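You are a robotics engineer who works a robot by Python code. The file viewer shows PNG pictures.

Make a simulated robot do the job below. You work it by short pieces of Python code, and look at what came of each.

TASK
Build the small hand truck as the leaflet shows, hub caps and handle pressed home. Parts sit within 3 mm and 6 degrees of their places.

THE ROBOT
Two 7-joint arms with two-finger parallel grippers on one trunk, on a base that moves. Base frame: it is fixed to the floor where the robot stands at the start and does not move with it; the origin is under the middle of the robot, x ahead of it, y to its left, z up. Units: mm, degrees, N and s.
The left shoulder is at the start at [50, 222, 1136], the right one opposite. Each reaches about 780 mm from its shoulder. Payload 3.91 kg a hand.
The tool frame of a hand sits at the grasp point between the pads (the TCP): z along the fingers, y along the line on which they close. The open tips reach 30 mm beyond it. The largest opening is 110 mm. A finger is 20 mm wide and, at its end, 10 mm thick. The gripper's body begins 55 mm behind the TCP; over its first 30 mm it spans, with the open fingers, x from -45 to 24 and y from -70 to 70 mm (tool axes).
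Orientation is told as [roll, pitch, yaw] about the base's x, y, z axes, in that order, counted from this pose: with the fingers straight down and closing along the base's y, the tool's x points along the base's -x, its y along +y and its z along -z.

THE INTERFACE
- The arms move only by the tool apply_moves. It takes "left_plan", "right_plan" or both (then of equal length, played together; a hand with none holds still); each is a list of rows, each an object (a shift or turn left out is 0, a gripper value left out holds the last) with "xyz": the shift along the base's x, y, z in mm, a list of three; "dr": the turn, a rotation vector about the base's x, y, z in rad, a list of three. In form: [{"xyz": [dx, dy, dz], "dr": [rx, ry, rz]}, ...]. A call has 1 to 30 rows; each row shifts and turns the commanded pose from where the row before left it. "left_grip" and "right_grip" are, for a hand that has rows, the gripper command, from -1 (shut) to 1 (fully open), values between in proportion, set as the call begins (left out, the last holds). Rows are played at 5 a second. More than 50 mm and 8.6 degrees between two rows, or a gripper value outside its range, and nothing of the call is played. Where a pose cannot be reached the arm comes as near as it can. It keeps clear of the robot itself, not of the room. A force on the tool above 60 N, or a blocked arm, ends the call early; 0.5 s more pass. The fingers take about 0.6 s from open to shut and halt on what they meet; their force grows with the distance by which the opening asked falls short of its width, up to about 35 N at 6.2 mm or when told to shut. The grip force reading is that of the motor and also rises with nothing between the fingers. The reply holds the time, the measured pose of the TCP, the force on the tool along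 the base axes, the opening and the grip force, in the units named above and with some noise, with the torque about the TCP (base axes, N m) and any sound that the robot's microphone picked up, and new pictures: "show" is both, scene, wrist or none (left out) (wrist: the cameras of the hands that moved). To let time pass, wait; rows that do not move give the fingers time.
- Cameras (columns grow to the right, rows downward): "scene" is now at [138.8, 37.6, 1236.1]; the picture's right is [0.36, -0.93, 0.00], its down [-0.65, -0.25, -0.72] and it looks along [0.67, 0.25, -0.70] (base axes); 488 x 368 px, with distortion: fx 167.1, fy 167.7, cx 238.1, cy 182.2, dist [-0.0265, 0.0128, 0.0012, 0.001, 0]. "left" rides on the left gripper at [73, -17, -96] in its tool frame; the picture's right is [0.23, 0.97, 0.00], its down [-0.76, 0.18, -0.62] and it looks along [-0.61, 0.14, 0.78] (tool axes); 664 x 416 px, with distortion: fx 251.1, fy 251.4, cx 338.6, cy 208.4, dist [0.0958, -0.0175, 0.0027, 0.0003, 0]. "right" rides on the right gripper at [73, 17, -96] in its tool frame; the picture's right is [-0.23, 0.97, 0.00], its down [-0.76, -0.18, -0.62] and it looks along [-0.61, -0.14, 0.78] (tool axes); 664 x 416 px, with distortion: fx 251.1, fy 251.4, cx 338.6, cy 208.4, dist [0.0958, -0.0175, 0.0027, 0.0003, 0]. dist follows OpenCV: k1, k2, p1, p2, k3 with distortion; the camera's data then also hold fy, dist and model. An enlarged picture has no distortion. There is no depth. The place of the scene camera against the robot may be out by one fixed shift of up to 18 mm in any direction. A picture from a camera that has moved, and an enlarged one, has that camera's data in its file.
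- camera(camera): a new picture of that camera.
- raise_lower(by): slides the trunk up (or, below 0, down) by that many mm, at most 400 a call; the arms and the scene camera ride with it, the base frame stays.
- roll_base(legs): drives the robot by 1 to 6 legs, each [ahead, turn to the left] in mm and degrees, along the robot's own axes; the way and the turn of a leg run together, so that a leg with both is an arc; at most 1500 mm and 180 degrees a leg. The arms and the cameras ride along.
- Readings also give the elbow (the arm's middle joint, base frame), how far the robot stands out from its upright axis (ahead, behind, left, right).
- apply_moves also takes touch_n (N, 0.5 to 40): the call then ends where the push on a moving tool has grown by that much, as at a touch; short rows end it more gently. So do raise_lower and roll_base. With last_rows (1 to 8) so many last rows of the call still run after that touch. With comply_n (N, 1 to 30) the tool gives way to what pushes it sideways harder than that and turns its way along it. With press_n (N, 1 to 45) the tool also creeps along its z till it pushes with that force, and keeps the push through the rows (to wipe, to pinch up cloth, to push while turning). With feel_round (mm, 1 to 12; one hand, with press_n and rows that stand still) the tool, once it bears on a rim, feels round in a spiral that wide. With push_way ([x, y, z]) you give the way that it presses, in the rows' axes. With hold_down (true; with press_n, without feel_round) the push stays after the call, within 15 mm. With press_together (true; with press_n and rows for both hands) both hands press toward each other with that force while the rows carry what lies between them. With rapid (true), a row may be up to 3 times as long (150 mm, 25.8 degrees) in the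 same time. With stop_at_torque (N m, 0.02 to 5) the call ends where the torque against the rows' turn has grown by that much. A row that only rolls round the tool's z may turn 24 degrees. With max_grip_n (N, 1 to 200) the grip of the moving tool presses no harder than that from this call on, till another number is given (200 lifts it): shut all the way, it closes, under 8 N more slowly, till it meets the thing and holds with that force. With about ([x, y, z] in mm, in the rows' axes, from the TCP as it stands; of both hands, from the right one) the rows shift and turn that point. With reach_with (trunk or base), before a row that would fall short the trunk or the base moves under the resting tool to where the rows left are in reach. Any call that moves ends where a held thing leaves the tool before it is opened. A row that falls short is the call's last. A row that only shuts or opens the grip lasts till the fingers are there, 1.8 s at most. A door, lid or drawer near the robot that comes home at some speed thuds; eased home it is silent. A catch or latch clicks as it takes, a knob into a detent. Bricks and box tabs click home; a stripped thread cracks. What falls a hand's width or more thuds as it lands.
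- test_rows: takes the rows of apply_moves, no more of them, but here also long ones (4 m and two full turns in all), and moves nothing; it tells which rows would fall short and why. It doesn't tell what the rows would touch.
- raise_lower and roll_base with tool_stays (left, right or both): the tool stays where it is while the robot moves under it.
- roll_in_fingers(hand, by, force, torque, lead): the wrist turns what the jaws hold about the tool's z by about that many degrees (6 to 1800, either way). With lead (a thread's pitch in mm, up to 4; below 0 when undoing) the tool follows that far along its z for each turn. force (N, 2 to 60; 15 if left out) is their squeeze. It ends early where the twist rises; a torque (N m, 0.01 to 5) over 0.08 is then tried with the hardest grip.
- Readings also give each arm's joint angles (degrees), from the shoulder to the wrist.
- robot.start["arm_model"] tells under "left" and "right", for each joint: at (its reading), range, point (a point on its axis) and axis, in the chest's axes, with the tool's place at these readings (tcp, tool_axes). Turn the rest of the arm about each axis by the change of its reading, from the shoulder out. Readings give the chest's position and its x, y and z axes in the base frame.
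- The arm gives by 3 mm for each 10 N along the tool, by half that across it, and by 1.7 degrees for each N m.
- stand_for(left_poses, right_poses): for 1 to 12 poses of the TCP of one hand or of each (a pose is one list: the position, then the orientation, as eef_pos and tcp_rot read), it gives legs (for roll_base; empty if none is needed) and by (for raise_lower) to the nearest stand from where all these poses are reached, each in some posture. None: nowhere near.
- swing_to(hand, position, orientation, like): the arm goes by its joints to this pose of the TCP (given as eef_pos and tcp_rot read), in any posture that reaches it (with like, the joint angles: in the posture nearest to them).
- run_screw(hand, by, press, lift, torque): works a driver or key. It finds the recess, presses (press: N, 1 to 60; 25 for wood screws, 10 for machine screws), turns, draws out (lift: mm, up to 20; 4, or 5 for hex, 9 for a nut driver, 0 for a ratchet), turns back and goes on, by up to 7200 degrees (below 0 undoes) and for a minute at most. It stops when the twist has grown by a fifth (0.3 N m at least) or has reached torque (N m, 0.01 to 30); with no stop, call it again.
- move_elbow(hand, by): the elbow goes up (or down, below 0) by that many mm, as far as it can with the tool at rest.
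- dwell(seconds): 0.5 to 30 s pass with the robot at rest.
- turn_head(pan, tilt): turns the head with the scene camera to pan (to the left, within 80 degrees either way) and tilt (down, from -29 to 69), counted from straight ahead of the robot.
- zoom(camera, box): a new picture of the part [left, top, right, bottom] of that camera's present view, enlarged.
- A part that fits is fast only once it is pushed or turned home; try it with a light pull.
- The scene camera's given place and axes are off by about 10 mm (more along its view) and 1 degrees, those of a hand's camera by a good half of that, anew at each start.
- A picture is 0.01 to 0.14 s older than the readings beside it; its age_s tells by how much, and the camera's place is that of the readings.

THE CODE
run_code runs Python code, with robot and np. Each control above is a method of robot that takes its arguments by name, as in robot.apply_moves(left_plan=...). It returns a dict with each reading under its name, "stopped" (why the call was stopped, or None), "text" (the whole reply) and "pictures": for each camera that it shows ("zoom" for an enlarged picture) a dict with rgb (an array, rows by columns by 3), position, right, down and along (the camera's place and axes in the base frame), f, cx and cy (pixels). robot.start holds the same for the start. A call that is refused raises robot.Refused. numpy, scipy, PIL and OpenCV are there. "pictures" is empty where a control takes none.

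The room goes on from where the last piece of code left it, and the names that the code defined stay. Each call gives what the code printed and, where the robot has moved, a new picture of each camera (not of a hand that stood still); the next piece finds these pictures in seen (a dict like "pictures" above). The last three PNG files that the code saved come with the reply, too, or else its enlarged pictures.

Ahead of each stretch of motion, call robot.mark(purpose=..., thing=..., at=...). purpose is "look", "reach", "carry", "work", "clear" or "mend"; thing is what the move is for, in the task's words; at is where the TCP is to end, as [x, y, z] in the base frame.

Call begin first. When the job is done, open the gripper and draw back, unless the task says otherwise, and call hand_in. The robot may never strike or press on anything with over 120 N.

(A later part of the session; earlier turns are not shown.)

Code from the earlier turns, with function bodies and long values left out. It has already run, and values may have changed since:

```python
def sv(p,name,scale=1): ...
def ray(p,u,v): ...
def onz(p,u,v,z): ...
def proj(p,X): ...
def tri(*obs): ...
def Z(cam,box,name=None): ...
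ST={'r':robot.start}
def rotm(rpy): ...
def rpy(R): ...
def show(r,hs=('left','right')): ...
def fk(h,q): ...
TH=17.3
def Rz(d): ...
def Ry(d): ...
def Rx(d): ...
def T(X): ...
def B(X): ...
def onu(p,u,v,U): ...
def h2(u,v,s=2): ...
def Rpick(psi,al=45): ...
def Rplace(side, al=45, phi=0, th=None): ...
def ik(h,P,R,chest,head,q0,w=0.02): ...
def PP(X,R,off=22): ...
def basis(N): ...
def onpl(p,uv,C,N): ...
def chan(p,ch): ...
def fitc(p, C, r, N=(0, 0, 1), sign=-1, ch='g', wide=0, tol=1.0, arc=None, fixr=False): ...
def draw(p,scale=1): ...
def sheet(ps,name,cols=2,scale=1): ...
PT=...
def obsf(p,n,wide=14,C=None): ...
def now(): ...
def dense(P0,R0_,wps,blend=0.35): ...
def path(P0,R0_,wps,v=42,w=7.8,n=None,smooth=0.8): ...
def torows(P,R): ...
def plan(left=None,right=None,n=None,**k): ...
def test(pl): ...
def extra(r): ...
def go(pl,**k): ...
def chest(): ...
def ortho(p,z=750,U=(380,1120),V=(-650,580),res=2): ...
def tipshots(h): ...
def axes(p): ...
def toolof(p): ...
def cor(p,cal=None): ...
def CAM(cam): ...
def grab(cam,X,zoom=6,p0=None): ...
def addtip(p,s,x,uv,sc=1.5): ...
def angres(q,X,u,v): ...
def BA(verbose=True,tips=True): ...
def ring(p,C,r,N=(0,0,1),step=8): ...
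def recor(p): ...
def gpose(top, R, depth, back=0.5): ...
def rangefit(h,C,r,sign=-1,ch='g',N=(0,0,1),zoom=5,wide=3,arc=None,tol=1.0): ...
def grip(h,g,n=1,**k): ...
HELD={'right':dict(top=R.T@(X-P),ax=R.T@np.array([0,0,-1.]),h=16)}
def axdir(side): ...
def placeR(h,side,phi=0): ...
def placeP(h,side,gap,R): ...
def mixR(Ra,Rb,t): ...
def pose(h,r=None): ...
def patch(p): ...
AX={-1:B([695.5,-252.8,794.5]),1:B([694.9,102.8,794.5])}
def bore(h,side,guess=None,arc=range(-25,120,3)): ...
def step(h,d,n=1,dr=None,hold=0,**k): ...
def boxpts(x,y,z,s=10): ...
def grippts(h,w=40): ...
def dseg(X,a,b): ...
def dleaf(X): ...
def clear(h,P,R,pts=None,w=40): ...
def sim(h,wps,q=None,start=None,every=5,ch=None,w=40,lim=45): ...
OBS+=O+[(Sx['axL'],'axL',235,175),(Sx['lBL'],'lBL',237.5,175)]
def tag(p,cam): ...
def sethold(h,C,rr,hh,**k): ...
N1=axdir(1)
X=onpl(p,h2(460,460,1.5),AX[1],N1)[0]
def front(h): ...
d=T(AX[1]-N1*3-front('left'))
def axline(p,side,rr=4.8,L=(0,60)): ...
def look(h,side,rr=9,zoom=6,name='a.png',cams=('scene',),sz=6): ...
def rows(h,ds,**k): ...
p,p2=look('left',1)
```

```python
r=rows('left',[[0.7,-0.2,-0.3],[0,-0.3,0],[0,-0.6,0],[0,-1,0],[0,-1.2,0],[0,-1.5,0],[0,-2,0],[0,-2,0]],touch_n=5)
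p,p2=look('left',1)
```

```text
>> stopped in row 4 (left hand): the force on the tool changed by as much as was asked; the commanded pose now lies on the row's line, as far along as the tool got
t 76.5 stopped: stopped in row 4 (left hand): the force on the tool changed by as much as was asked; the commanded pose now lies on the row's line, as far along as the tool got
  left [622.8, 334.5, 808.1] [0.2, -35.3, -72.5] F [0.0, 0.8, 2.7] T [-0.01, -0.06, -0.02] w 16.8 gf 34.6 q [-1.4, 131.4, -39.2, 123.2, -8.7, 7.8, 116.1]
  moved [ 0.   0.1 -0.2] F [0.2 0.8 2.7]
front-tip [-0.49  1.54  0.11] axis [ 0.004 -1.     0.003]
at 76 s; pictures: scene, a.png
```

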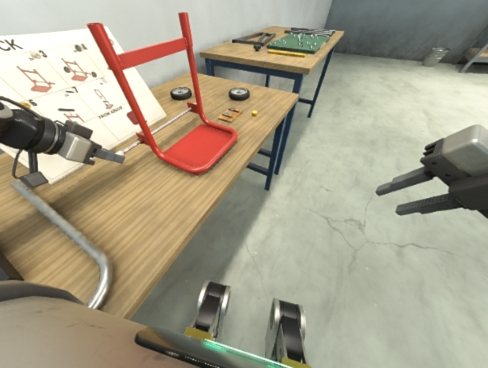

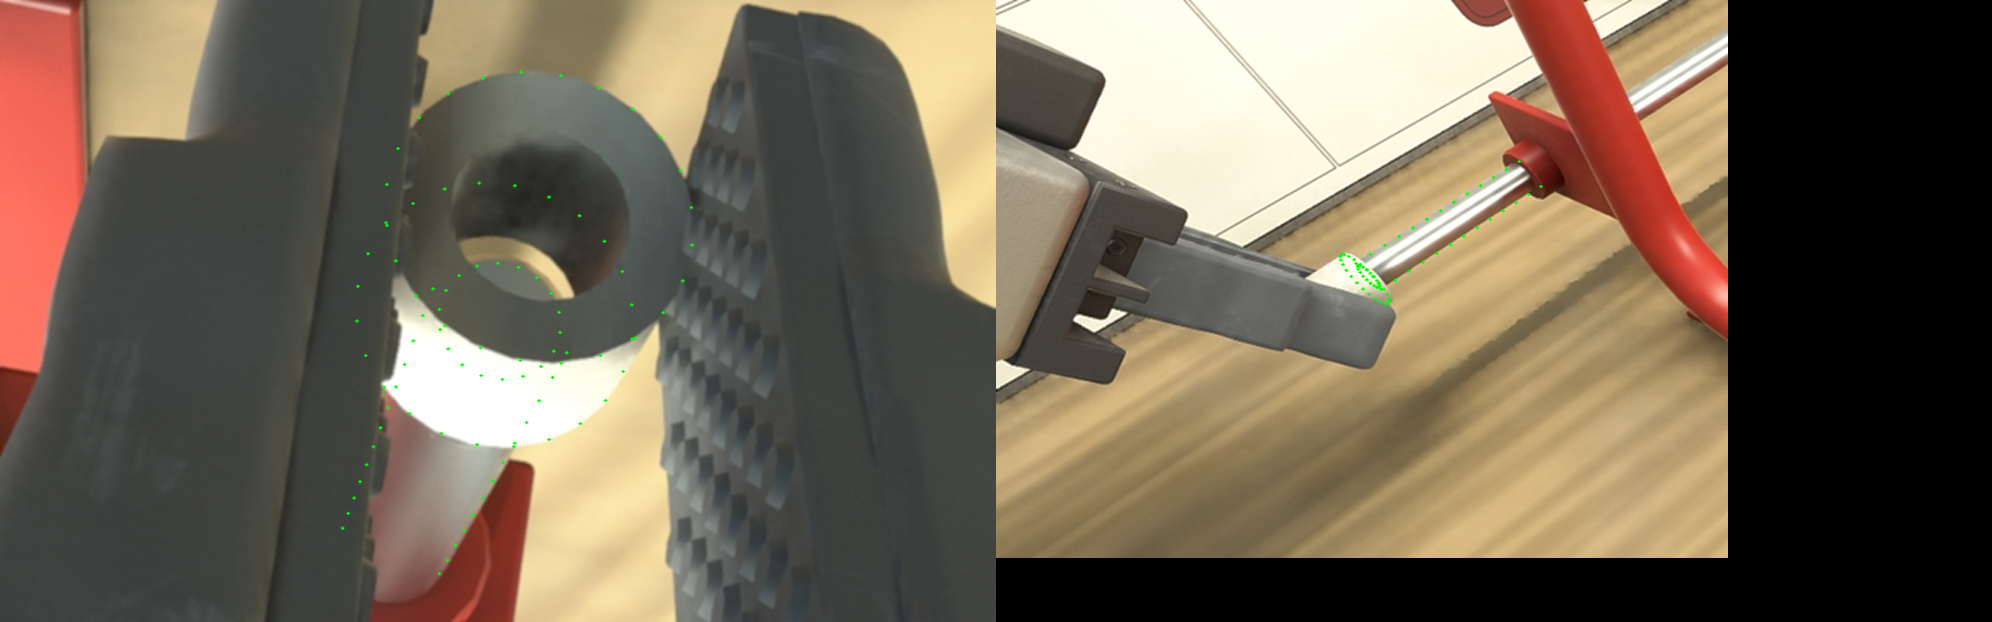

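```python
r=rows('left',[[0,-1.2,0.08]]*6,comply_n=1.5,touch_n=7)
p,p2=look('left',1)
```

```text
>> stopped in row 5 (left hand): the force on the tool changed by as much as was asked; the commanded pose now lies on the row's line, as far along as the tool got
t 77.8 stopped: stopped in row 5 (left hand): the force on the tool changed by as much as was asked; the commanded pose now lies on the row's line, as far along as the tool got
  left [623.4, 332.3, 809.3] [0.2, -35.2, -72.5] F [1.4, -0.3, 0.5] T [-0.03, -0.03, 0.03] w 16.8 gf 35.2 q [-1.8, 131.6, -38.7, 122.8, -8.5, 8.0, 116.2]
  moved [-0.1 -2.3  1.2] F [ 1.2 -0.7  0.5]
front-tip [-0.58 -0.71  1.26] axis [ 0.004 -1.     0.002]
at 78 s; pictures: scene, a.png
```

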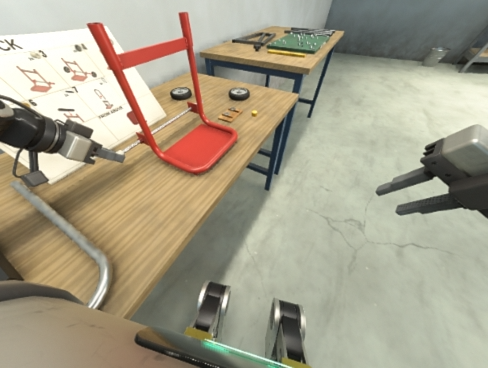

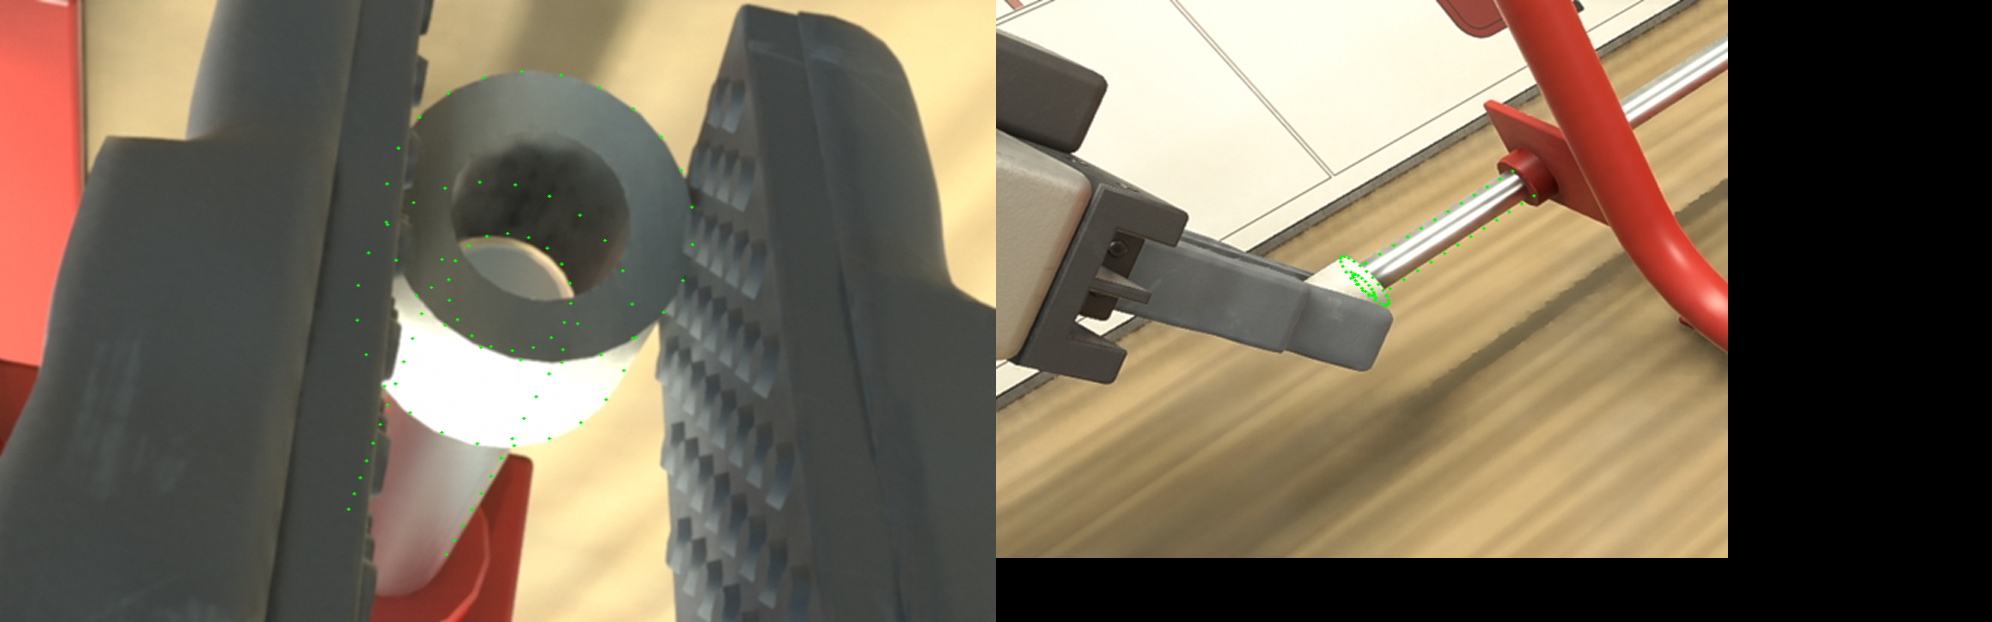

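```python
r=rows('left',[[0,-1.5,-0.15]]*3+[[0,-3,0]]*6,comply_n=1.5,touch_n=8)
p,p2=look('left',1)
```

```text
t 80.0 stopped: None
  left [631.2, 311.0, 808.6] [0.3, -35.1, -72.4] F [0.9, 0.6, 1.1] T [-0.03, 0.0, -0.01] w 16.8 gf 35.2 q [-8.0, 132.2, -32.1, 120.4, -6.8, 7.5, 118.1]
  moved [  1.1 -22.7  -0.7] F [1.  0.3 1.1]
front-tip [  0.64 -23.34   0.51] axis [ 0.007 -1.     0.   ]
at 80 s; pictures: scene, left, a.png
```

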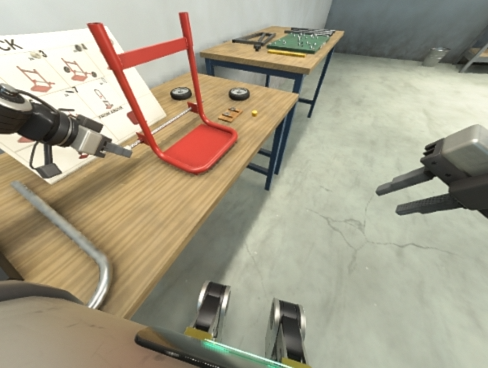

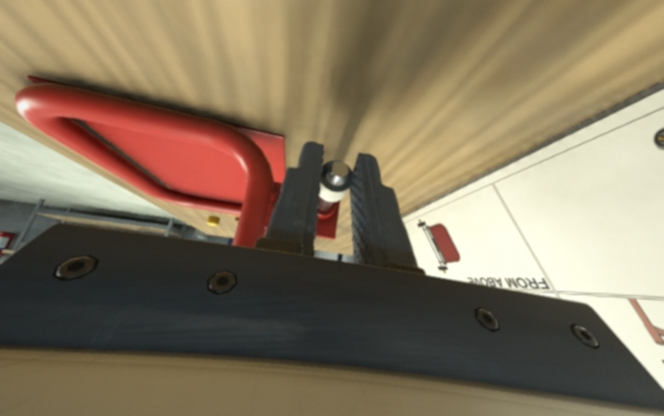

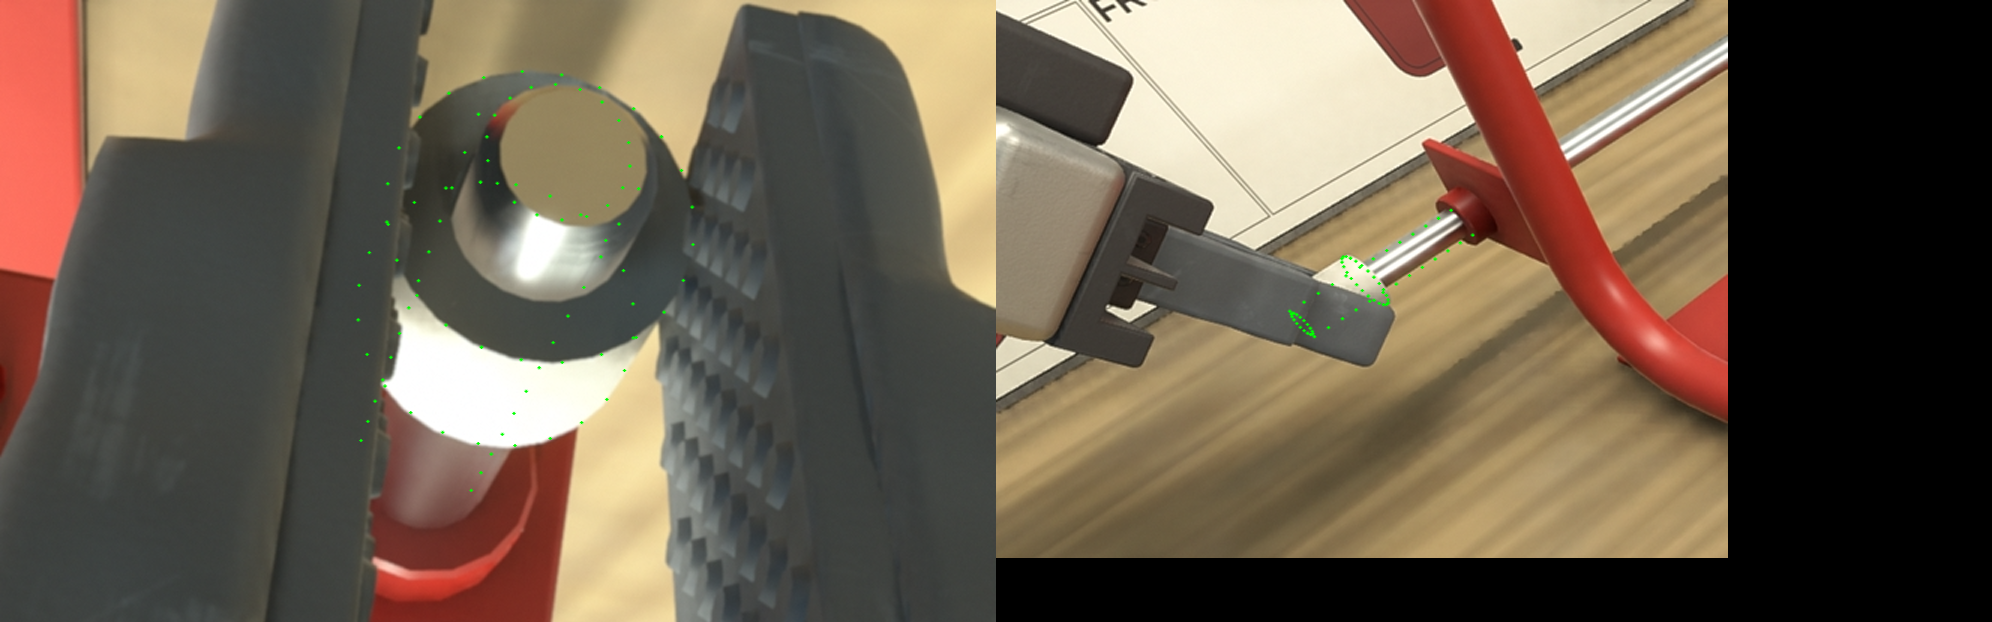

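```python
r=rows('left',[[0,-4.5,0]]*7+[[0,-2.5,0]]*2,comply_n=1.5,touch_n=7)
p,p2=look('left',1)
```

```text
t 82.0 stopped: None
  left [641.2, 278.0, 809.2] [0.3, -35.0, -72.5] F [0.1, 5.2, 3.2] T [0.06, 0.0, 0.01] w 16.8 gf 35.0 q [-16.9, 133.9, -23.1, 116.1, -4.2, 7.3, 120.5]
  moved [ -0.3 -34.5   0.6] F [1.6 4.9 3.2]
front-tip [  0.32 -57.79   1.07] axis [ 0.005 -1.    -0.002]
at 82 s; pictures: scene, left, a.png
```

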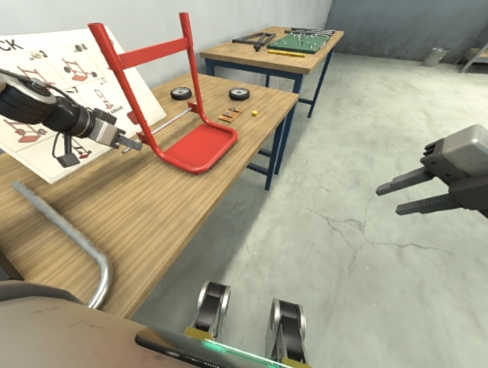

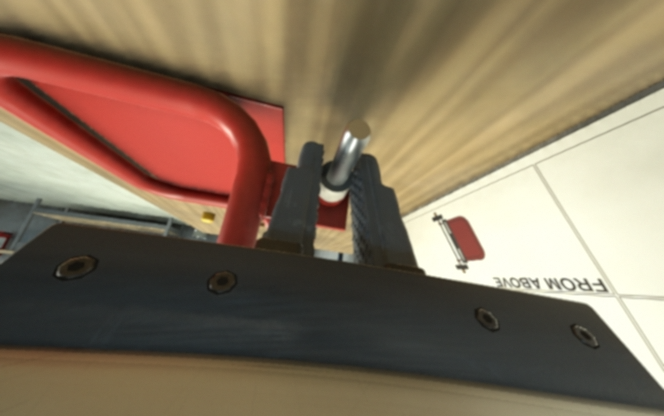

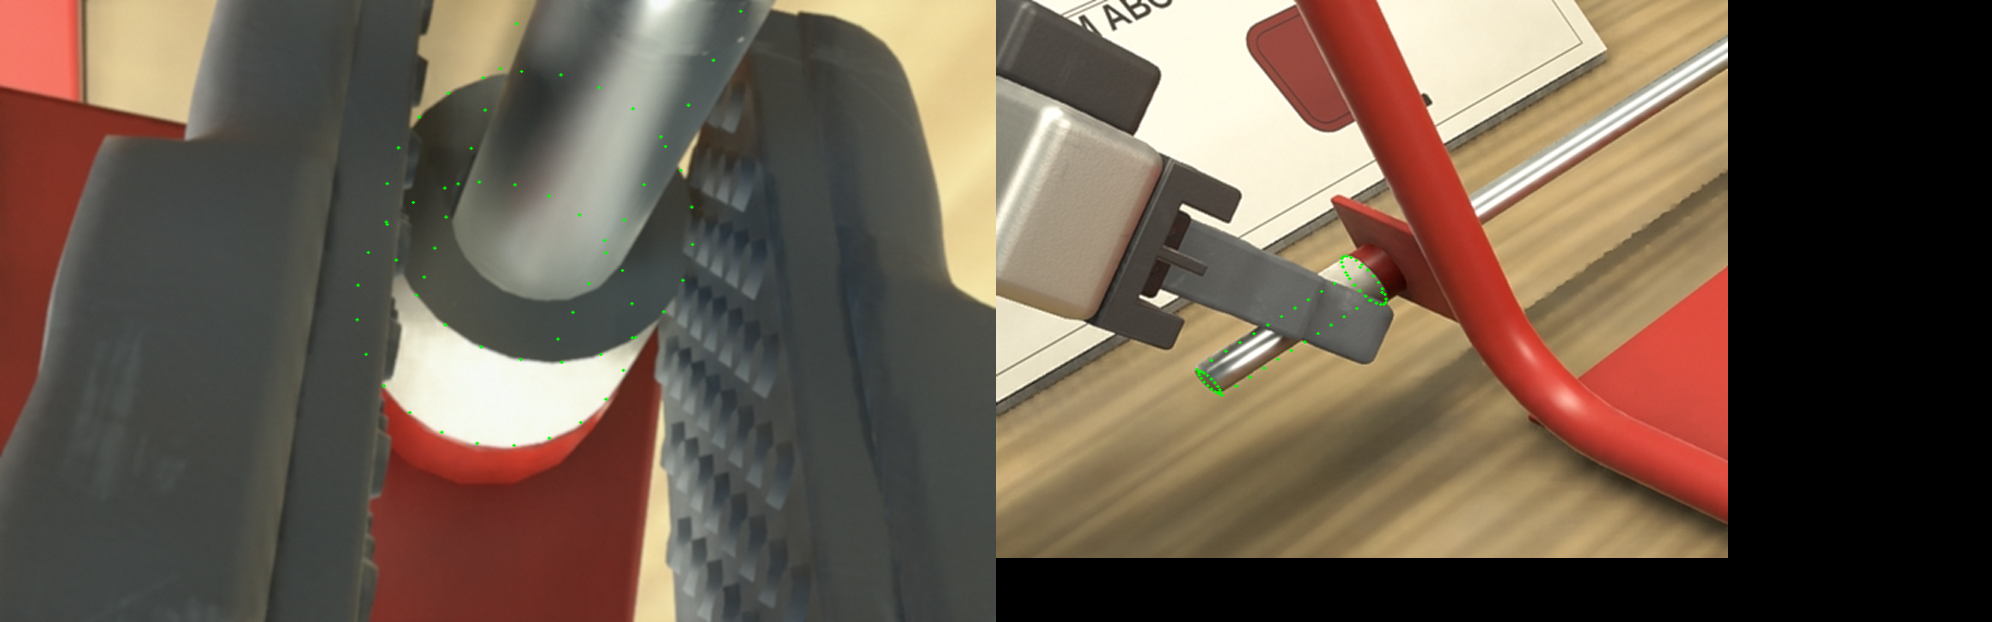

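```python
P,R=pose('left'); print({k:round(v) for k,v in clear('left',P+[0,0,100],R).items() if v<60})
robot.mark(purpose='clear',thing='second spacer',at=list((P+[0,0,140]).round()))
r=grip('left',-0.35)
r=robot.raise_lower(by=140); ST['r']=r; extra(r); show(r)
s0=CAM('scene')
p=grab('scene',AX[1]+N1*30,p0=s0); ring(p,AX[1],4,N1,20); axline(p,1)
p2=grab('scene',AX[-1],p0=s0); ring(p2,AX[-1],4,N1,20); axline(p2,-1); sheet([p,p2],'a.png',2,2)
chM=(B([230,-235,1134]),TH-6); c,hd=chest()
Rw1=Rpick(-62,40); Pw1=gpose(PT['w1'],Rw1,25)
def back(Pm,Rm,chM,ch): Rr=Rz(ch[1]-chM[1]); return ch[0]+Rr@(Pm-chM[0]),Rr@Rm
Ptk=B([530,-230,940]); Pn,Rn=back(Ptk,Rw1,chM,(c,hd)); print(T(Pn))
P,R=pose('left')
w=[(P+B([-50,70,10]),mixR(R,Rn,.15)),(Pn,Rn)]
q=sim('left',w,w=110,every=3); pl=plan(left=w); test(pl)
print('then'); q=sim('left',[(Pw1+[0,0,70],Rw1),(Pw1,Rw1)],q,(Ptk,Rw1),ch=chM,w=110,every=3)
```

```text
{'fing/frame': 12, 'body/frame': 30}
t 83.0 stopped: None
  left [641.0, 277.5, 809.1] [0.2, -35.1, -72.4] F [0.1, 0.1, -0.6] T [0.04, 0.01, -0.02] w 35.5 gf 0.0 q [-16.8, 133.9, -23.1, 116.1, -4.2, 7.3, 120.5]
t 85.3 stopped: None
  left [640.8, 277.2, 947.1] [0.3, -35.1, -72.4] F [-0.1, -0.5, -1.0] T [0.03, 0.0, -0.04] w 35.5 gf 0.1 q [-17.0, 133.8, -23.1, 116.1, -3.3, 7.2, 119.5]
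  right [85.8, -4.9, 999.4] [-22.6, 0.2, 93.6] F [-0.4, -0.1, 0.0] T [0.01, 0.02, 0.02] w 35.4 gf 0.1 q [99.2, 77.0, -90.0, 135.1, -82.0, 72.3, 89.3]
[304.311  82.727 939.7  ]
3 [ -6. 140. -34. 129.   5.   6. 128.] e0 elbow [ 613.  394. 1351.] wrist [ 656.  230. 1118.] tcp [652. 131. 955.]
6 [ -9. 146. -28. 137.  19.   4. 143.] e0 elbow [ 591.  370. 1370.] wrist [ 608.  223. 1122.] tcp [594. 135. 955.]
8 [-12. 147. -22. 141.  10.   2. 172.] e3 elbow [ 591.  357. 1370.] wrist [ 579.  213. 1120.] tcp [554. 128. 952.]
9 [-14. 147. -18. 142.  20.   0. 172.] e5 elbow [ 592.  349. 1368.] wrist [ 564.  209. 1117.] tcp [534. 124. 951.]
12 [-20. 137.   0. 144.  83. -15. 137.] e4 elbow [ 632.  346. 1330.] wrist [ 521.  186. 1117.] tcp [474. 113. 948.]
13 [-24. 136.   6. 144.  80. -16. 150.] e7 elbow [ 637.  333. 1321.] wrist [ 508.  179. 1114.] tcp [454. 110. 947.]
14 [-29. 135.  13. 144.  76. -18. 163.] e9 elbow [ 643.  319. 1311.] wrist [ 494.  173. 1111.] tcp [434. 106. 946.]
15 [-39. 128.  25. 144.  74. -28. 172.] e12 elbow [ 668.  315. 1270.] wrist [ 479.  168. 1108.] tcp [414. 103. 945.]
16 [-66. 115.  56. 144.  75. -45. 172.] e15 elbow [ 700.  325. 1180.] wrist [ 471.  166. 1106.] tcp [394.  99. 944.]
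17 [-66. 114.  56. 143.  80. -40. 172.] e31 elbow [ 700.  328. 1179.] wrist [ 476.  163. 1103.] tcp [374.  95. 943.]
18 [-66. 117.  54. 140.  86. -35. 172.] e49 elbow [ 697.  316. 1183.] wrist [ 477.  151. 1097.] tcp [354.  92. 942.]
19 [-38. 147.  22. 140. 113.  -1. 172.] e50 elbow [ 608.  257. 1322.] wrist [ 458.  143. 1103.] tcp [334.  88. 941.]
20 [-49. 147.  25. 144. 164.  20. 122.] e42 elbow [ 617.  225. 1287.] wrist [ 440.  168. 1066.] tcp [314.  85. 940.]
21 [-52. 147.  27. 144. 164.  22. 124.] e45 elbow [ 619.  218. 1278.] wrist [ 434.  169. 1061.] tcp [304.  83. 940.]
  clear {'fing/frame': (18, 1), 'body/frame': (35, 1)}
rows {'left_plan': 21}
left hand would fall short: row 8, 10, 13, 14, 15, 16, 17, 19, 20 (row 8: joint 2, 7 at its end (1 is at the shoulder); short by 11.0 mm and 4.0 degrees; the last pose is in reach with the trunk moved by 50.0 mm; with reach_with the robot looks for a place from which the rows are in reach)
then
1 [-56. 147.  29. 144. 164.  27. 122.] e50 elbow [ 540.  111. 1261.] wrist [ 497.  -83. 1050.] tcp [ 538. -246.  933.]
2 [-66. 147.  36. 137. 164.  27. 119.] e62 elbow [ 558.  107. 1223.] wrist [ 515. -101. 1028.] tcp [ 554. -277.  920.]
3 [-66. 147.  38. 132. 164.  19. 120.] e79 elbow [ 558.  106. 1224.] wrist [ 540. -109. 1032.] tcp [ 571. -308.  906.]
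4 [-66. 147.  40. 129. 164.  15. 121.] e103 elbow [ 558.  106. 1224.] wrist [ 558. -114. 1037.] tcp [ 587. -339.  893.]
5 [-66. 147.  42. 126. 164.  11. 122.] e131 elbow [ 558.  106. 1225.] wrist [ 572. -117. 1041.] tcp [ 603. -370.  879.]
6 [-66. 147.  43. 124. 164.   9. 123.] e162 elbow [ 558.  105. 1225.] wrist [ 582. -120. 1046.] tcp [ 619. -401.  865.]
7 [-66. 147.  44. 123. 164.   8. 123.] e194 elbow [ 558.  105. 1225.] wrist [ 590. -121. 1049.] tcp [ 635. -432.  851.]
8 [-66. 147.  43. 122. 164.   7. 123.] e220 elbow [ 558.  105. 1225.] wrist [ 593. -119. 1047.] tcp [ 644. -449.  827.]
9 [-66. 147.  41. 122. 164.   8. 122.] e241 elbow [ 558.  106. 1225.] wrist [ 592. -113. 1039.] tcp [ 646. -453.  792.]
10 [-66. 147.  40. 122. 164.   8. 122.] e252 elbow [ 558.  106. 1224.] wrist [ 591. -110. 1035.] tcp [ 646. -453.  773.]
  clear {'fing/table': (5, 10), 'wrist/frame': (11, 10), 'fore/frame': (23, 10)}
at 85 s; pictures: scene, right, left, a.png
```

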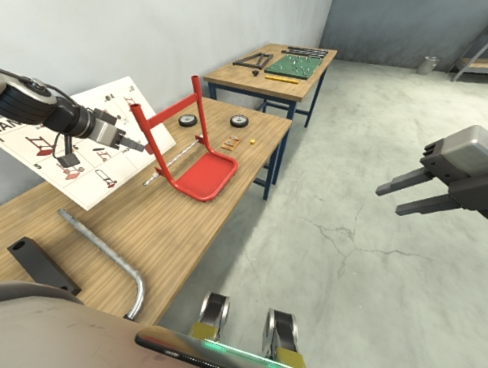

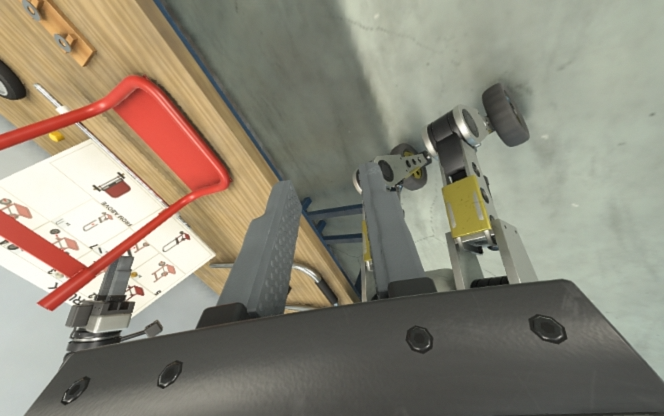

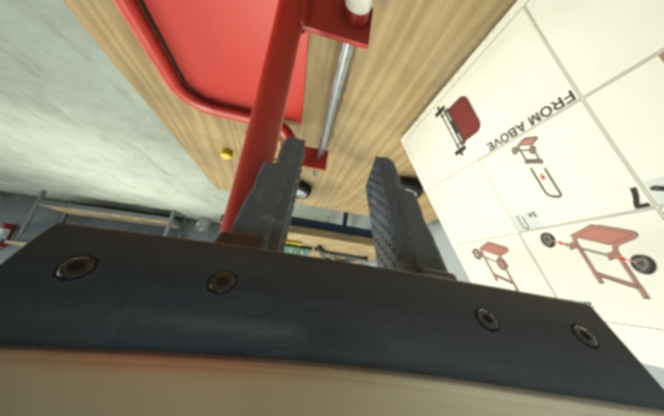

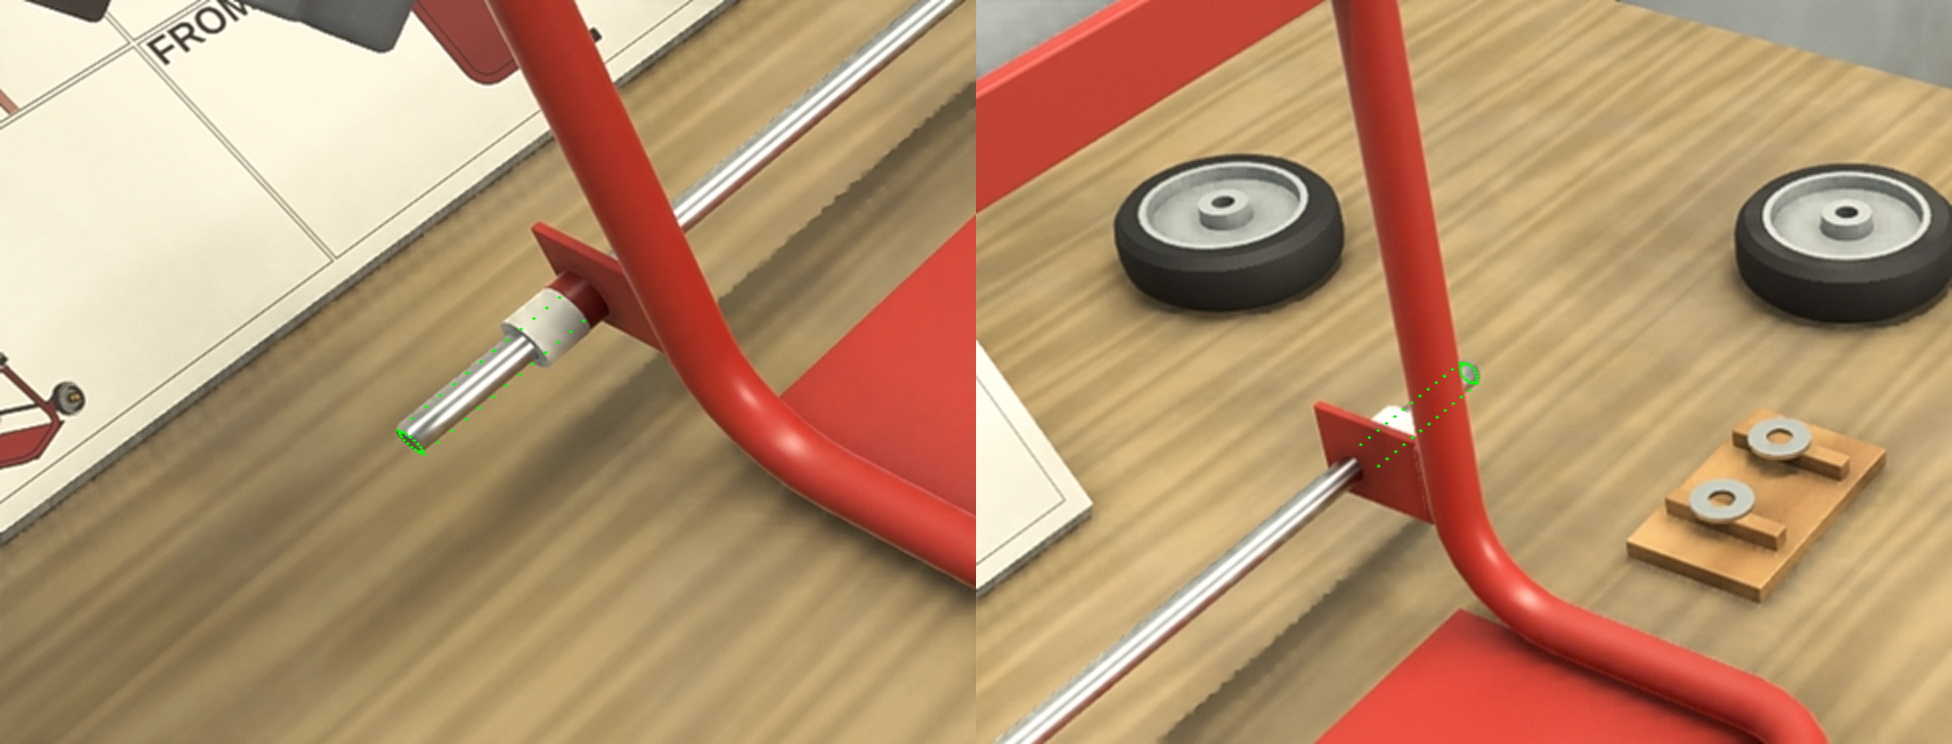

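```python
def simj(h,qa,qb,ch,w=40):
    best={}; Rc=Rz(ch[1])
    for i,t in enumerate(np.linspace(0,1,21)):
        q=np.array(qa)*(1-t)+np.array(qb)*t; P,R,pts=fk(h,q); P=Rc@P+ch[0]; R=Rc@R; pts=pts@Rc.T+ch[0]
        for k,d in clear(h,P,R,pts,w).items():
            if d<best.get(k,(1e9,))[0]: best[k]=(round(d),i)
        if i%4==0: print(i,T(P).round(),T(pts[3]).round(),T(pts[5]).round())
    print('  clear',{k:v for k,v in best.items() if v[0]<60})
qt,e,pts=ik('left',Ptk,Rw1,*chM,[80,40,-100,120,-140,60,60]); print(qt.round(),e,T(pts[3]))
q=sim('left',[(Pw1+[0,0,70],Rw1),(Pw1,Rw1)],qt,(Ptk,Rw1),ch=chM,w=110,every=3)
w=[(P+B([-130,50,10]),Rz(-25)@R)]; q1=sim('left',w); pl=plan(left=w); test(pl)
simj('left',q1,qt,(c,hd))
print('direct'); simj('left',ST['r']['left_joint angles'],qt,(c,hd))
```

```text
[  92.   44. -105.  144. -132.   54.   57.] 12.264292493275693 [ 549.046  149.304 1136.855]
3 [  86.   28. -105.  129. -138.   55.   61.] e0 elbow [ 585.   74. 1108.] wrist [ 513. -200. 1052.] tcp [ 571. -308.  906.]
6 [  81.   10. -105.  103. -135.   48.   55.] e0 elbow [ 597.  -16. 1083.] wrist [ 562. -294. 1011.] tcp [ 619. -401.  865.]
9 [  73.   -1. -108.   80. -136.   39.   50.] e0 elbow [ 580.  -75. 1040.] wrist [ 588. -345.  937.] tcp [ 646. -453.  792.]
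10 [  70.   -2. -109.   77. -138.   37.   50.] e0 elbow [ 576.  -78. 1028.] wrist [ 588. -345.  919.] tcp [ 646. -453.  773.]
  clear {'fing/table': (5, 10), 'fore/frame': (10, 8), 'elbow/frame': (8, 5), 'upper/frame': (15, 5)}
5 [ -4. 135. -28. 137. -12.   8. 109.] e0 elbow [ 627.  408. 1334.] wrist [ 609.  224. 1113.] tcp [564. 124. 957.]
  clear {'fing/frame': (12, 1), 'body/frame': (31, 1)}
rows {'left_plan': 5}
every row is in reach
0 [564. 124. 957.] [ 627.  408. 1334.] [ 609.  224. 1113.]
4 [526. 138. 950.] [ 664.  471. 1254.] [ 610.  244. 1083.]
8 [458. 134. 938.] [ 691.  468. 1161.] [ 577.  225. 1055.]
12 [386. 122. 930.] [ 704.  403. 1097.] [ 518.  187. 1050.]
16 [333. 104. 927.] [ 696.  306. 1088.] [ 446.  162. 1068.]
20 [303.  73. 938.] [ 661.  214. 1137.] [ 381.  162. 1086.]
  clear {}
direct
0 [693.  72. 948.] [ 642.  366. 1320.] [ 692.  182. 1104.]
4 [641. 116. 921.] [ 672.  449. 1253.] [ 687.  231. 1065.]
8 [536. 114. 896.] [ 693.  463. 1161.] [ 633.  215. 1024.]
12 [425. 100. 898.] [ 703.  405. 1091.] [ 549.  171. 1023.]
16 [345.  89. 912.] [ 695.  307. 1081.] [ 456.  147. 1055.]
20 [303.  73. 938.] [ 661.  214. 1137.] [ 381.  162. 1086.]
  clear {'fing/frame': (10, 0), 'body/frame': (27, 0)}
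at 85 s; pictures: scene
```

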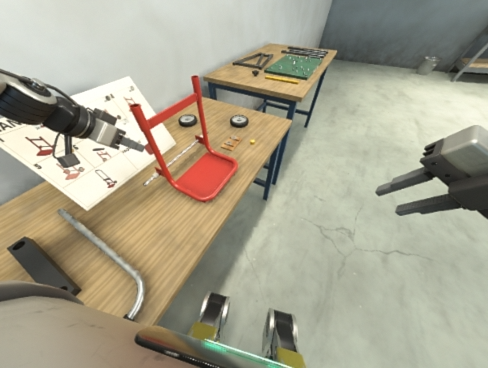

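```python
chM=(B([210,-225,1134]),TH)
Ptk=B([520,-215,920]); Pn,Rn=back(Ptk,Rw1,chM,(c,hd))
qt,e,pts=ik('left',Ptk,Rw1,*chM,[92,40,-105,130,-135,55,57]); print(qt.round(),e,T(pts[3]),{k:round(v) for k,v in clear('left',Ptk,Rw1,pts,110).items() if v<70})
q=sim('left',[(Pw1+[0,0,70],Rw1),(Pw1,Rw1)],qt,(Ptk,Rw1),ch=chM,w=110,every=3)
Rw2=Rpick(12,40); Pw2=gpose(PT['w2'],Rw2,25)
Prt=B([690,-460,1020]); Pr,Rr_=back(Prt,Rw2,chM,(c,hd))
wl=[(P+B([-15,45,5]),Rz(-5)@R),(P+B([-90,60,10]),Rz(-25)@R)]; wr=[(Pr,Rr_)]
sim('left',wl); q=sim('right',wr); sim('right',[(Pw2+[0,0,70],Rw2),(Pw2,Rw2)],q,(Prt,Rw2),ch=chM,w=110)
pl=plan(left=wl,right=wr); test(pl)
```

```text
[  89.   40. -107.  140. -136.   51.   54.] 0.0013228781116516922 [ 500.992  172.765 1125.159] {'fing/frame': 48, 'body/frame': 63}
3 [  85.   22. -106.  121. -135.   49.   55.] e0 elbow [ 542.   89. 1105.] wrist [ 506. -190. 1039.] tcp [ 564. -298.  893.]
6 [  81.    2. -105.   93. -129.   43.   47.] e0 elbow [ 554.  -11. 1085.] wrist [ 559. -289. 1007.] tcp [ 616. -397.  861.]
9 [  73.  -12. -109.   66. -124.   34.   36.] e0 elbow [ 533.  -81. 1042.] wrist [ 588. -345.  938.] tcp [ 646. -453.  793.]
10 [  70.  -13. -110.   63. -125.   32.   35.] e0 elbow [ 527.  -86. 1030.] wrist [ 588. -345.  919.] tcp [ 646. -453.  773.]
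  clear {'fing/table': (5, 10), 'fore/frame': (35, 7), 'elbow/frame': (40, 5)}
5 [  2. 131. -35. 131. -14.  16. 105.] e0 elbow [ 633.  431. 1323.] wrist [ 649.  234. 1113.] tcp [604. 134. 957.]
  clear {'fing/frame': (25, 1), 'body/frame': (44, 1)}
5 [ 100.   70.  -91.  128. -100.   72.   68.] e0 elbow [-240.   48. 1155.] wrist [  34.  -39. 1178.] tcp [  91. -109. 1011.]
9 [  99.   67.  -94.  123. -114.   64.   51.] e0 elbow [-231.   38. 1154.] wrist [  39.  -64. 1165.] tcp [  99. -171. 1020.]
  clear {}
5 [  85.   39.  -98.   90. -126.   51.   54.] e0 elbow [ 503. -619. 1112.] wrist [ 692. -409. 1056.] tcp [ 811. -383.  910.]
10 [  70.   13.  -99.   45. -121.   32.   41.] e0 elbow [ 536. -494. 1032.] wrist [ 766. -361.  918.] tcp [ 886. -336.  773.]
  clear {'fing/table': (4, 10)}
rows {'left_plan': 9, 'right_plan': 9}
every row is in reach
at 85 s; pictures: scene
```

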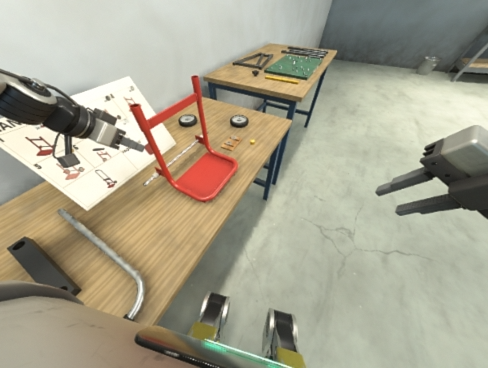

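```python
r=go(pl,right_grip=1)
robot.mark(purpose='reach',thing='wheel',at=list(Pw1.round()))
qt[0]+=10; qt[2]-=6
r=robot.swing_to(hand='left',position=[float(x) for x in Pn],orientation=[float(x) for x in rpy(Rn)],like=[float(x) for x in qt]); ST['r']=r; extra(r); show(r); print(T(r['left_elbow']),T(r['right_elbow']),r['stands out'],r['robot x, y, heading'],T(r['chest position']))
```

```text
t 87.5 stopped: None
  left [535.3, 307.4, 957.8] [0.5, -35.0, -97.7] F [-1.5, 0.5, -0.2] T [0.01, 0.01, -0.02] w 35.5 gf 0.0 q [1.0, 132.0, -34.6, 131.2, -12.7, 16.0, 104.1]
  right [145.2, -133.4, 1017.6] [0.3, 40.0, 136.7] F [-0.7, -1.3, -0.2] T [-0.02, 0.03, 0.01] w 110.0 gf 0.0 q [98.5, 67.0, -93.4, 123.1, -114.8, 64.3, 50.5]
t 91.2 stopped: None
  left [251.3, 144.3, 919.2] [0.1, 40.1, 62.4] F [-0.2, -1.0, -0.3] T [0.02, 0.01, -0.03] w 35.5 gf 0.0 q [97.3, 37.3, -114.9, 139.8, -137.9, 45.9, 60.2]
  right [145.1, -133.2, 1017.9] [0.3, 40.0, 136.7] F [-0.2, -0.3, 0.2] T [0.05, 0.04, 0.04] w 110.0 gf 0.1 q [98.5, 67.1, -93.4, 123.1, -114.7, 64.4, 50.5]
[ 644.64   187.901 1154.9  ] [-229.731   37.199 1152.8  ] [519.0, 293.0, 456.0, 551.0] [67.1, 399.9, -55.6] [ 182.011  356.712 1133.4  ]
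at 91 s; pictures: scene, right, left
```

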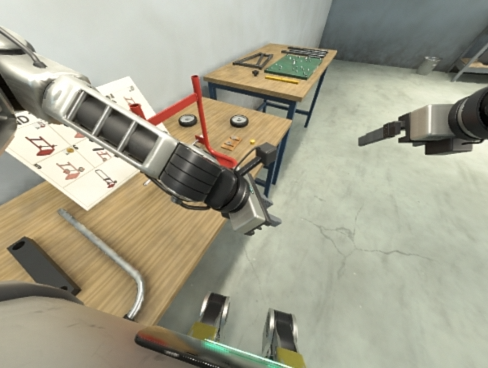

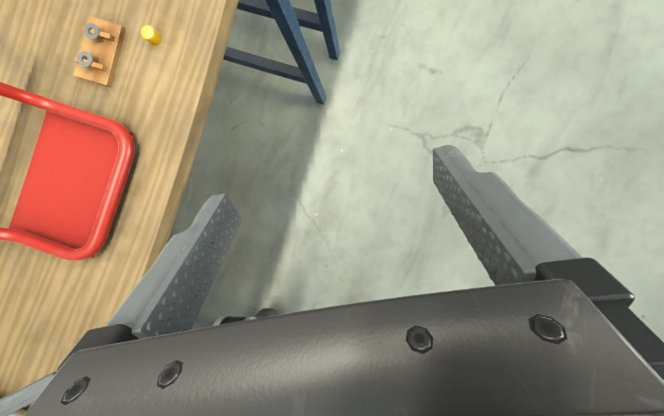

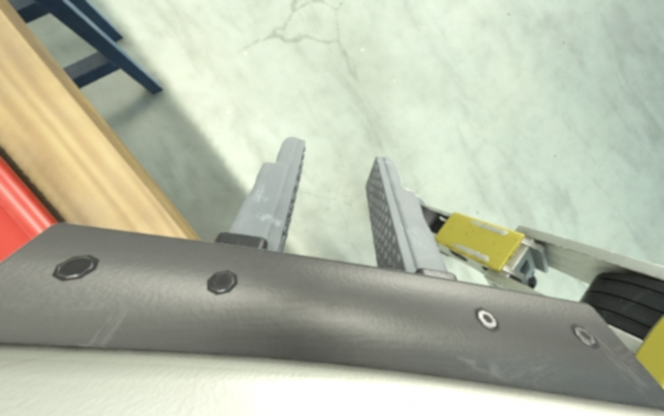

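```python
r=robot.roll_base(legs=[[55,-17.1],[510,0],[30,90]]); ST['r']=r; extra(r); show(r); print(r['robot x, y, heading'],T(r['chest position']),T(r['left_elbow']))
s0=CAM('scene'); p0=CAM('right')
p=grab('right',AX[-1],p0=p0); ring(p,AX[-1],4,N1,20); axline(p,-1)
p2=grab('right',PT['w2'],p0=p0); o=obsf(p2,'w2',5); sheet([p,p2],'a.png',2,1.5)
```

```text
t 98.9 stopped: None
  left [562.2, -58.0, 920.3] [0.2, 40.2, 135.2] F [0.3, 0.3, 0.2] T [0.0, 0.01, 0.0] w 35.5 gf 0.1 q [97.1, 37.4, -114.7, 139.8, -137.9, 45.9, 60.0]
  right [796.5, -243.5, 1016.0] [0.4, 40.0, -150.6] F [-0.2, 0.8, 0.5] T [0.01, 0.0, 0.02] w 110.0 gf 0.1 q [98.4, 67.1, -93.2, 123.2, -114.7, 64.5, 50.5]
[268.9, -156.6, 17.2] [ 207.407 -232.286 1133.8  ] [ 503.788  156.36  1153.8  ]
right w2 [ 897.513 -335.175  768.296] 5.19 [336.245 197.978] (0.006, 90)
at 99 s; pictures: scene, right, left, a.png
```

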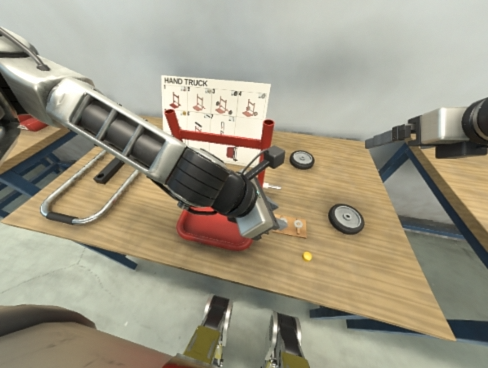

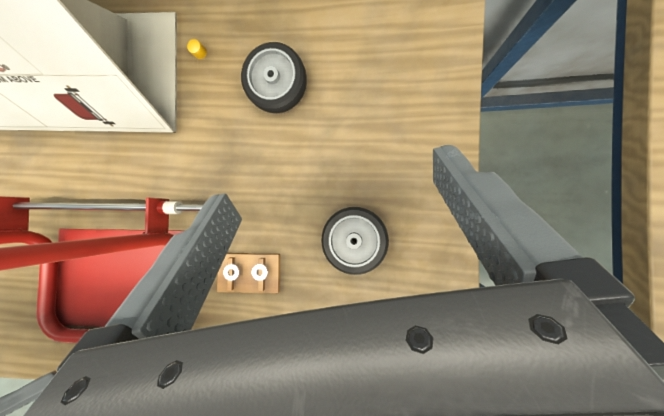

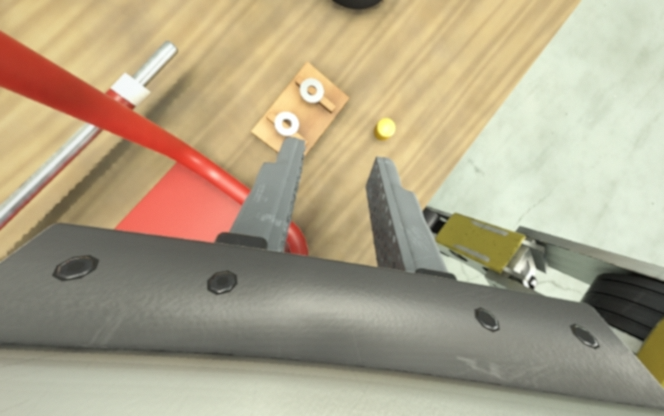

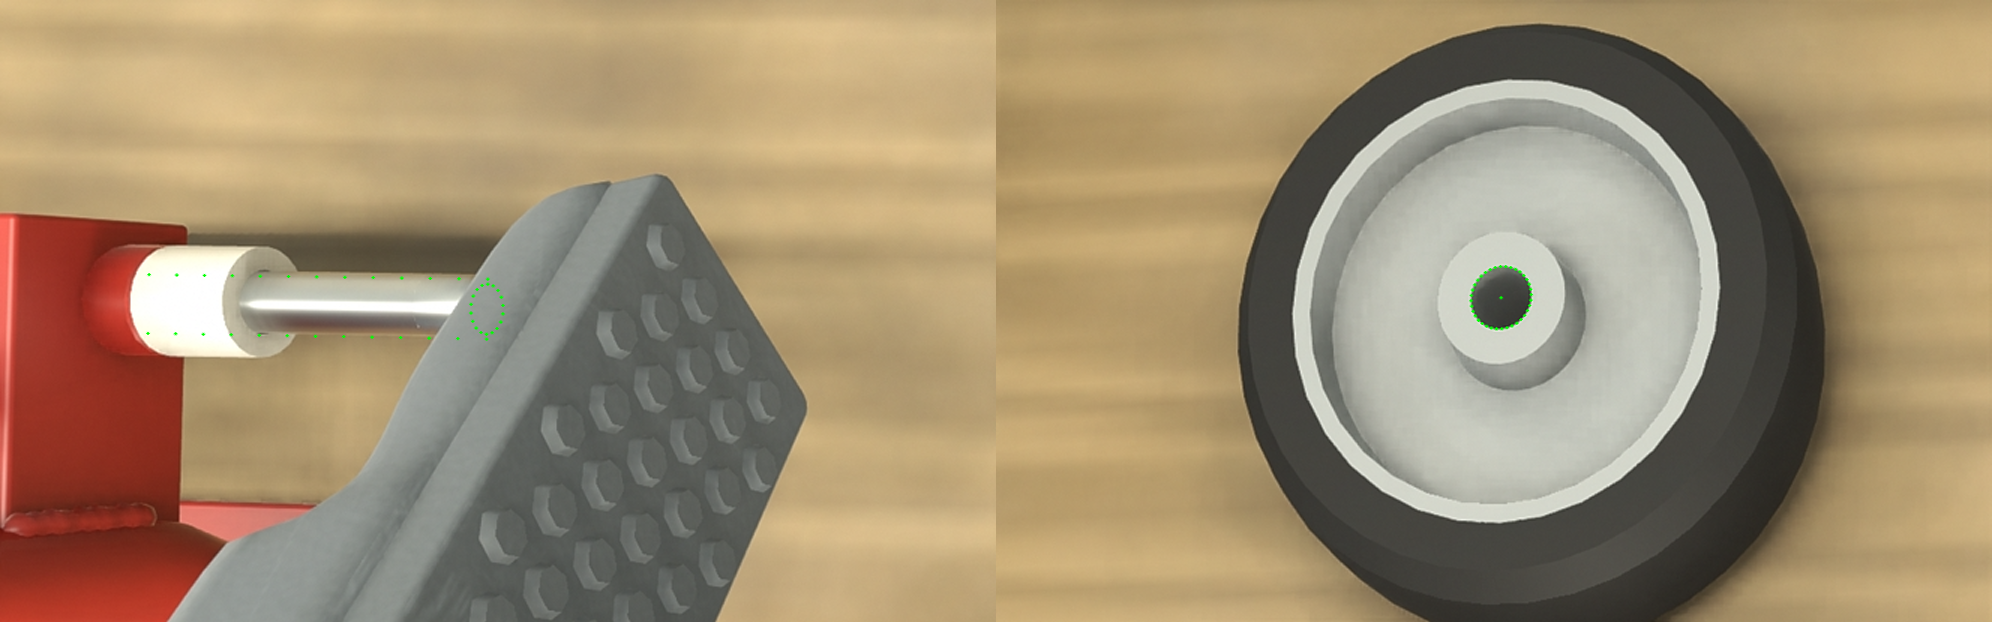

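```python
O=[o]; ps=[]
PT['cap2']=B([950,-206,755])
for n in ('w1','wa1','wa2','cap2'):
    p=grab('right',PT[n],p0=p0); O.append(obsf(p,n,5)); ps.append(p)
p1=CAM('left')
for n in ('wa1','wa2','cap1'):
    p=grab('left',PT[n],p0=p1); O.append(obsf(p,n,5)); ps.append(p)
OBS+=O; BA()
Pw1=gpose(PT['w1'],Rw1,25); Pw2=gpose(PT['w2'],Rw2,25)
wl=[(Pw1+B([-8,15,75]),Rw1),(Pw1+[0,0,35],Rw1,25)]; wr=[(Pw2+B([-30,-15,215]),Rw2)]
sim('left',wl,w=110); pl=plan(left=wl,right=wr); test(pl)
r=go(pl,left_grip=1); print(T(r['left_elbow']))
X,p,uv,C2=rangefit('left',PT['w1'],11.0); P,R=pose('left'); print('in tool',R.T@(X-P),'err',T(P-Pw1)); sheet([p],'a.png')
```

```text
right w1 [ 652.71  -464.18   768.689] 5.15 [340.137 199.801] (0.003, 90)
right wa1 [ 598.205 -274.542  758.285] 12.46 [334.42  200.782] (0.047, 90)
right wa2 [ 599.836 -319.628  758.29 ] 12.51 [338.279 201.202] (0.048, 90)
right cap2 [ 950.339 -204.77   755.   ] 10.46 [321.319 204.844] (0.047, 89)
left wa1 [ 597.559 -273.131  758.285] 12.61 [327.903 193.648] (0.004, 90)
left wa2 [ 599.095 -318.764  758.29 ] 12.62 [330.441 190.722] (0.046, 90)
left cap1 [ 511.023 -343.824  755.601] 10.6 [338.751 198.319] (0.002, 88)
  res right 27.5 sp [-0.82 -0.39 -0.02]
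  res right 28.4 sp [0.76 0.34 0.03]
  res right 46.4 wa1 [ 0.82 -0.85 -0.71]
  res right 46.4 wa2 [ 0.86 -0.89 -0.61]
cost 59.5 297 g [-0.246  0.824 -0.745]
left [ 0.42  4.74  8.24  0.21  0.11 -0.1 ]
right [ 4.54 -6.82  4.82  0.34  0.37  0.6 ]
scene [-5.95  4.46  1.12  0.1  -0.82 -0.4  -7.89  8.39  4.13]
axL [694.  104.9 793.2]; b1 [631.3 412.  764.9]; b2 [851.9 413.4 764.9]; cap1 [ 510.7 -342.9  756.5]; cap2 [ 948.9 -204.4  756.6]; lBL [825.4 258.9 745.1]; lTL [ 975.9  256.8 1006.2]; sp [ 451.6 -465.4  756.3]; sp2 [1064.1  209.1  755.9]; w1 [ 651.6 -463.2  768.3]; w2 [ 896.4 -334.3  769.2]; wa1 [ 596.7 -272.7  758.7]; wa2 [ 598.2 -318.1  758.8]; 
5 [  89.    5. -112.  100. -130.   39.   55.] e0 elbow [ 556.   -2. 1119.] wrist [ 548. -270. 1013.] tcp [ 605. -378.  868.]
9 [  80.  -12. -115.   69. -120.   30.   41.] e0 elbow [ 540.  -88. 1074.] wrist [ 589. -346.  953.] tcp [ 646. -453.  808.]
  clear {'fing/table': (39, 9), 'fore/frame': (35, 7)}
rows {'left_plan': 9, 'right_plan': 9}
every row is in reach
t 101.0 stopped: None
  left [751.3, -241.5, 804.4] [0.2, 40.1, 135.0] F [0.3, 0.2, 0.3] T [0.01, 0.0, 0.03] w 109.9 gf 0.1 q [80.0, -12.3, -115.9, 68.3, -118.5, 29.1, 41.0]
  right [918.5, -81.1, 991.1] [0.4, 39.8, -150.7] F [-0.1, -0.5, 1.1] T [0.02, 0.01, 0.0] w 110.0 gf 0.0 q [92.1, 28.2, -92.7, 76.9, -114.9, 58.2, 44.8]
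[ 538.586  -91.397 1074.8  ]
fit [ 649.96 -461.59  768.28] r 11.006 (0.003, 82) -> by size [ 649.96 -461.57  768.36]
in tool [-16.491  -0.547  33.225] err [-0.892 -0.576 31.713]
at 101 s; pictures: scene, right, left, a.png
```

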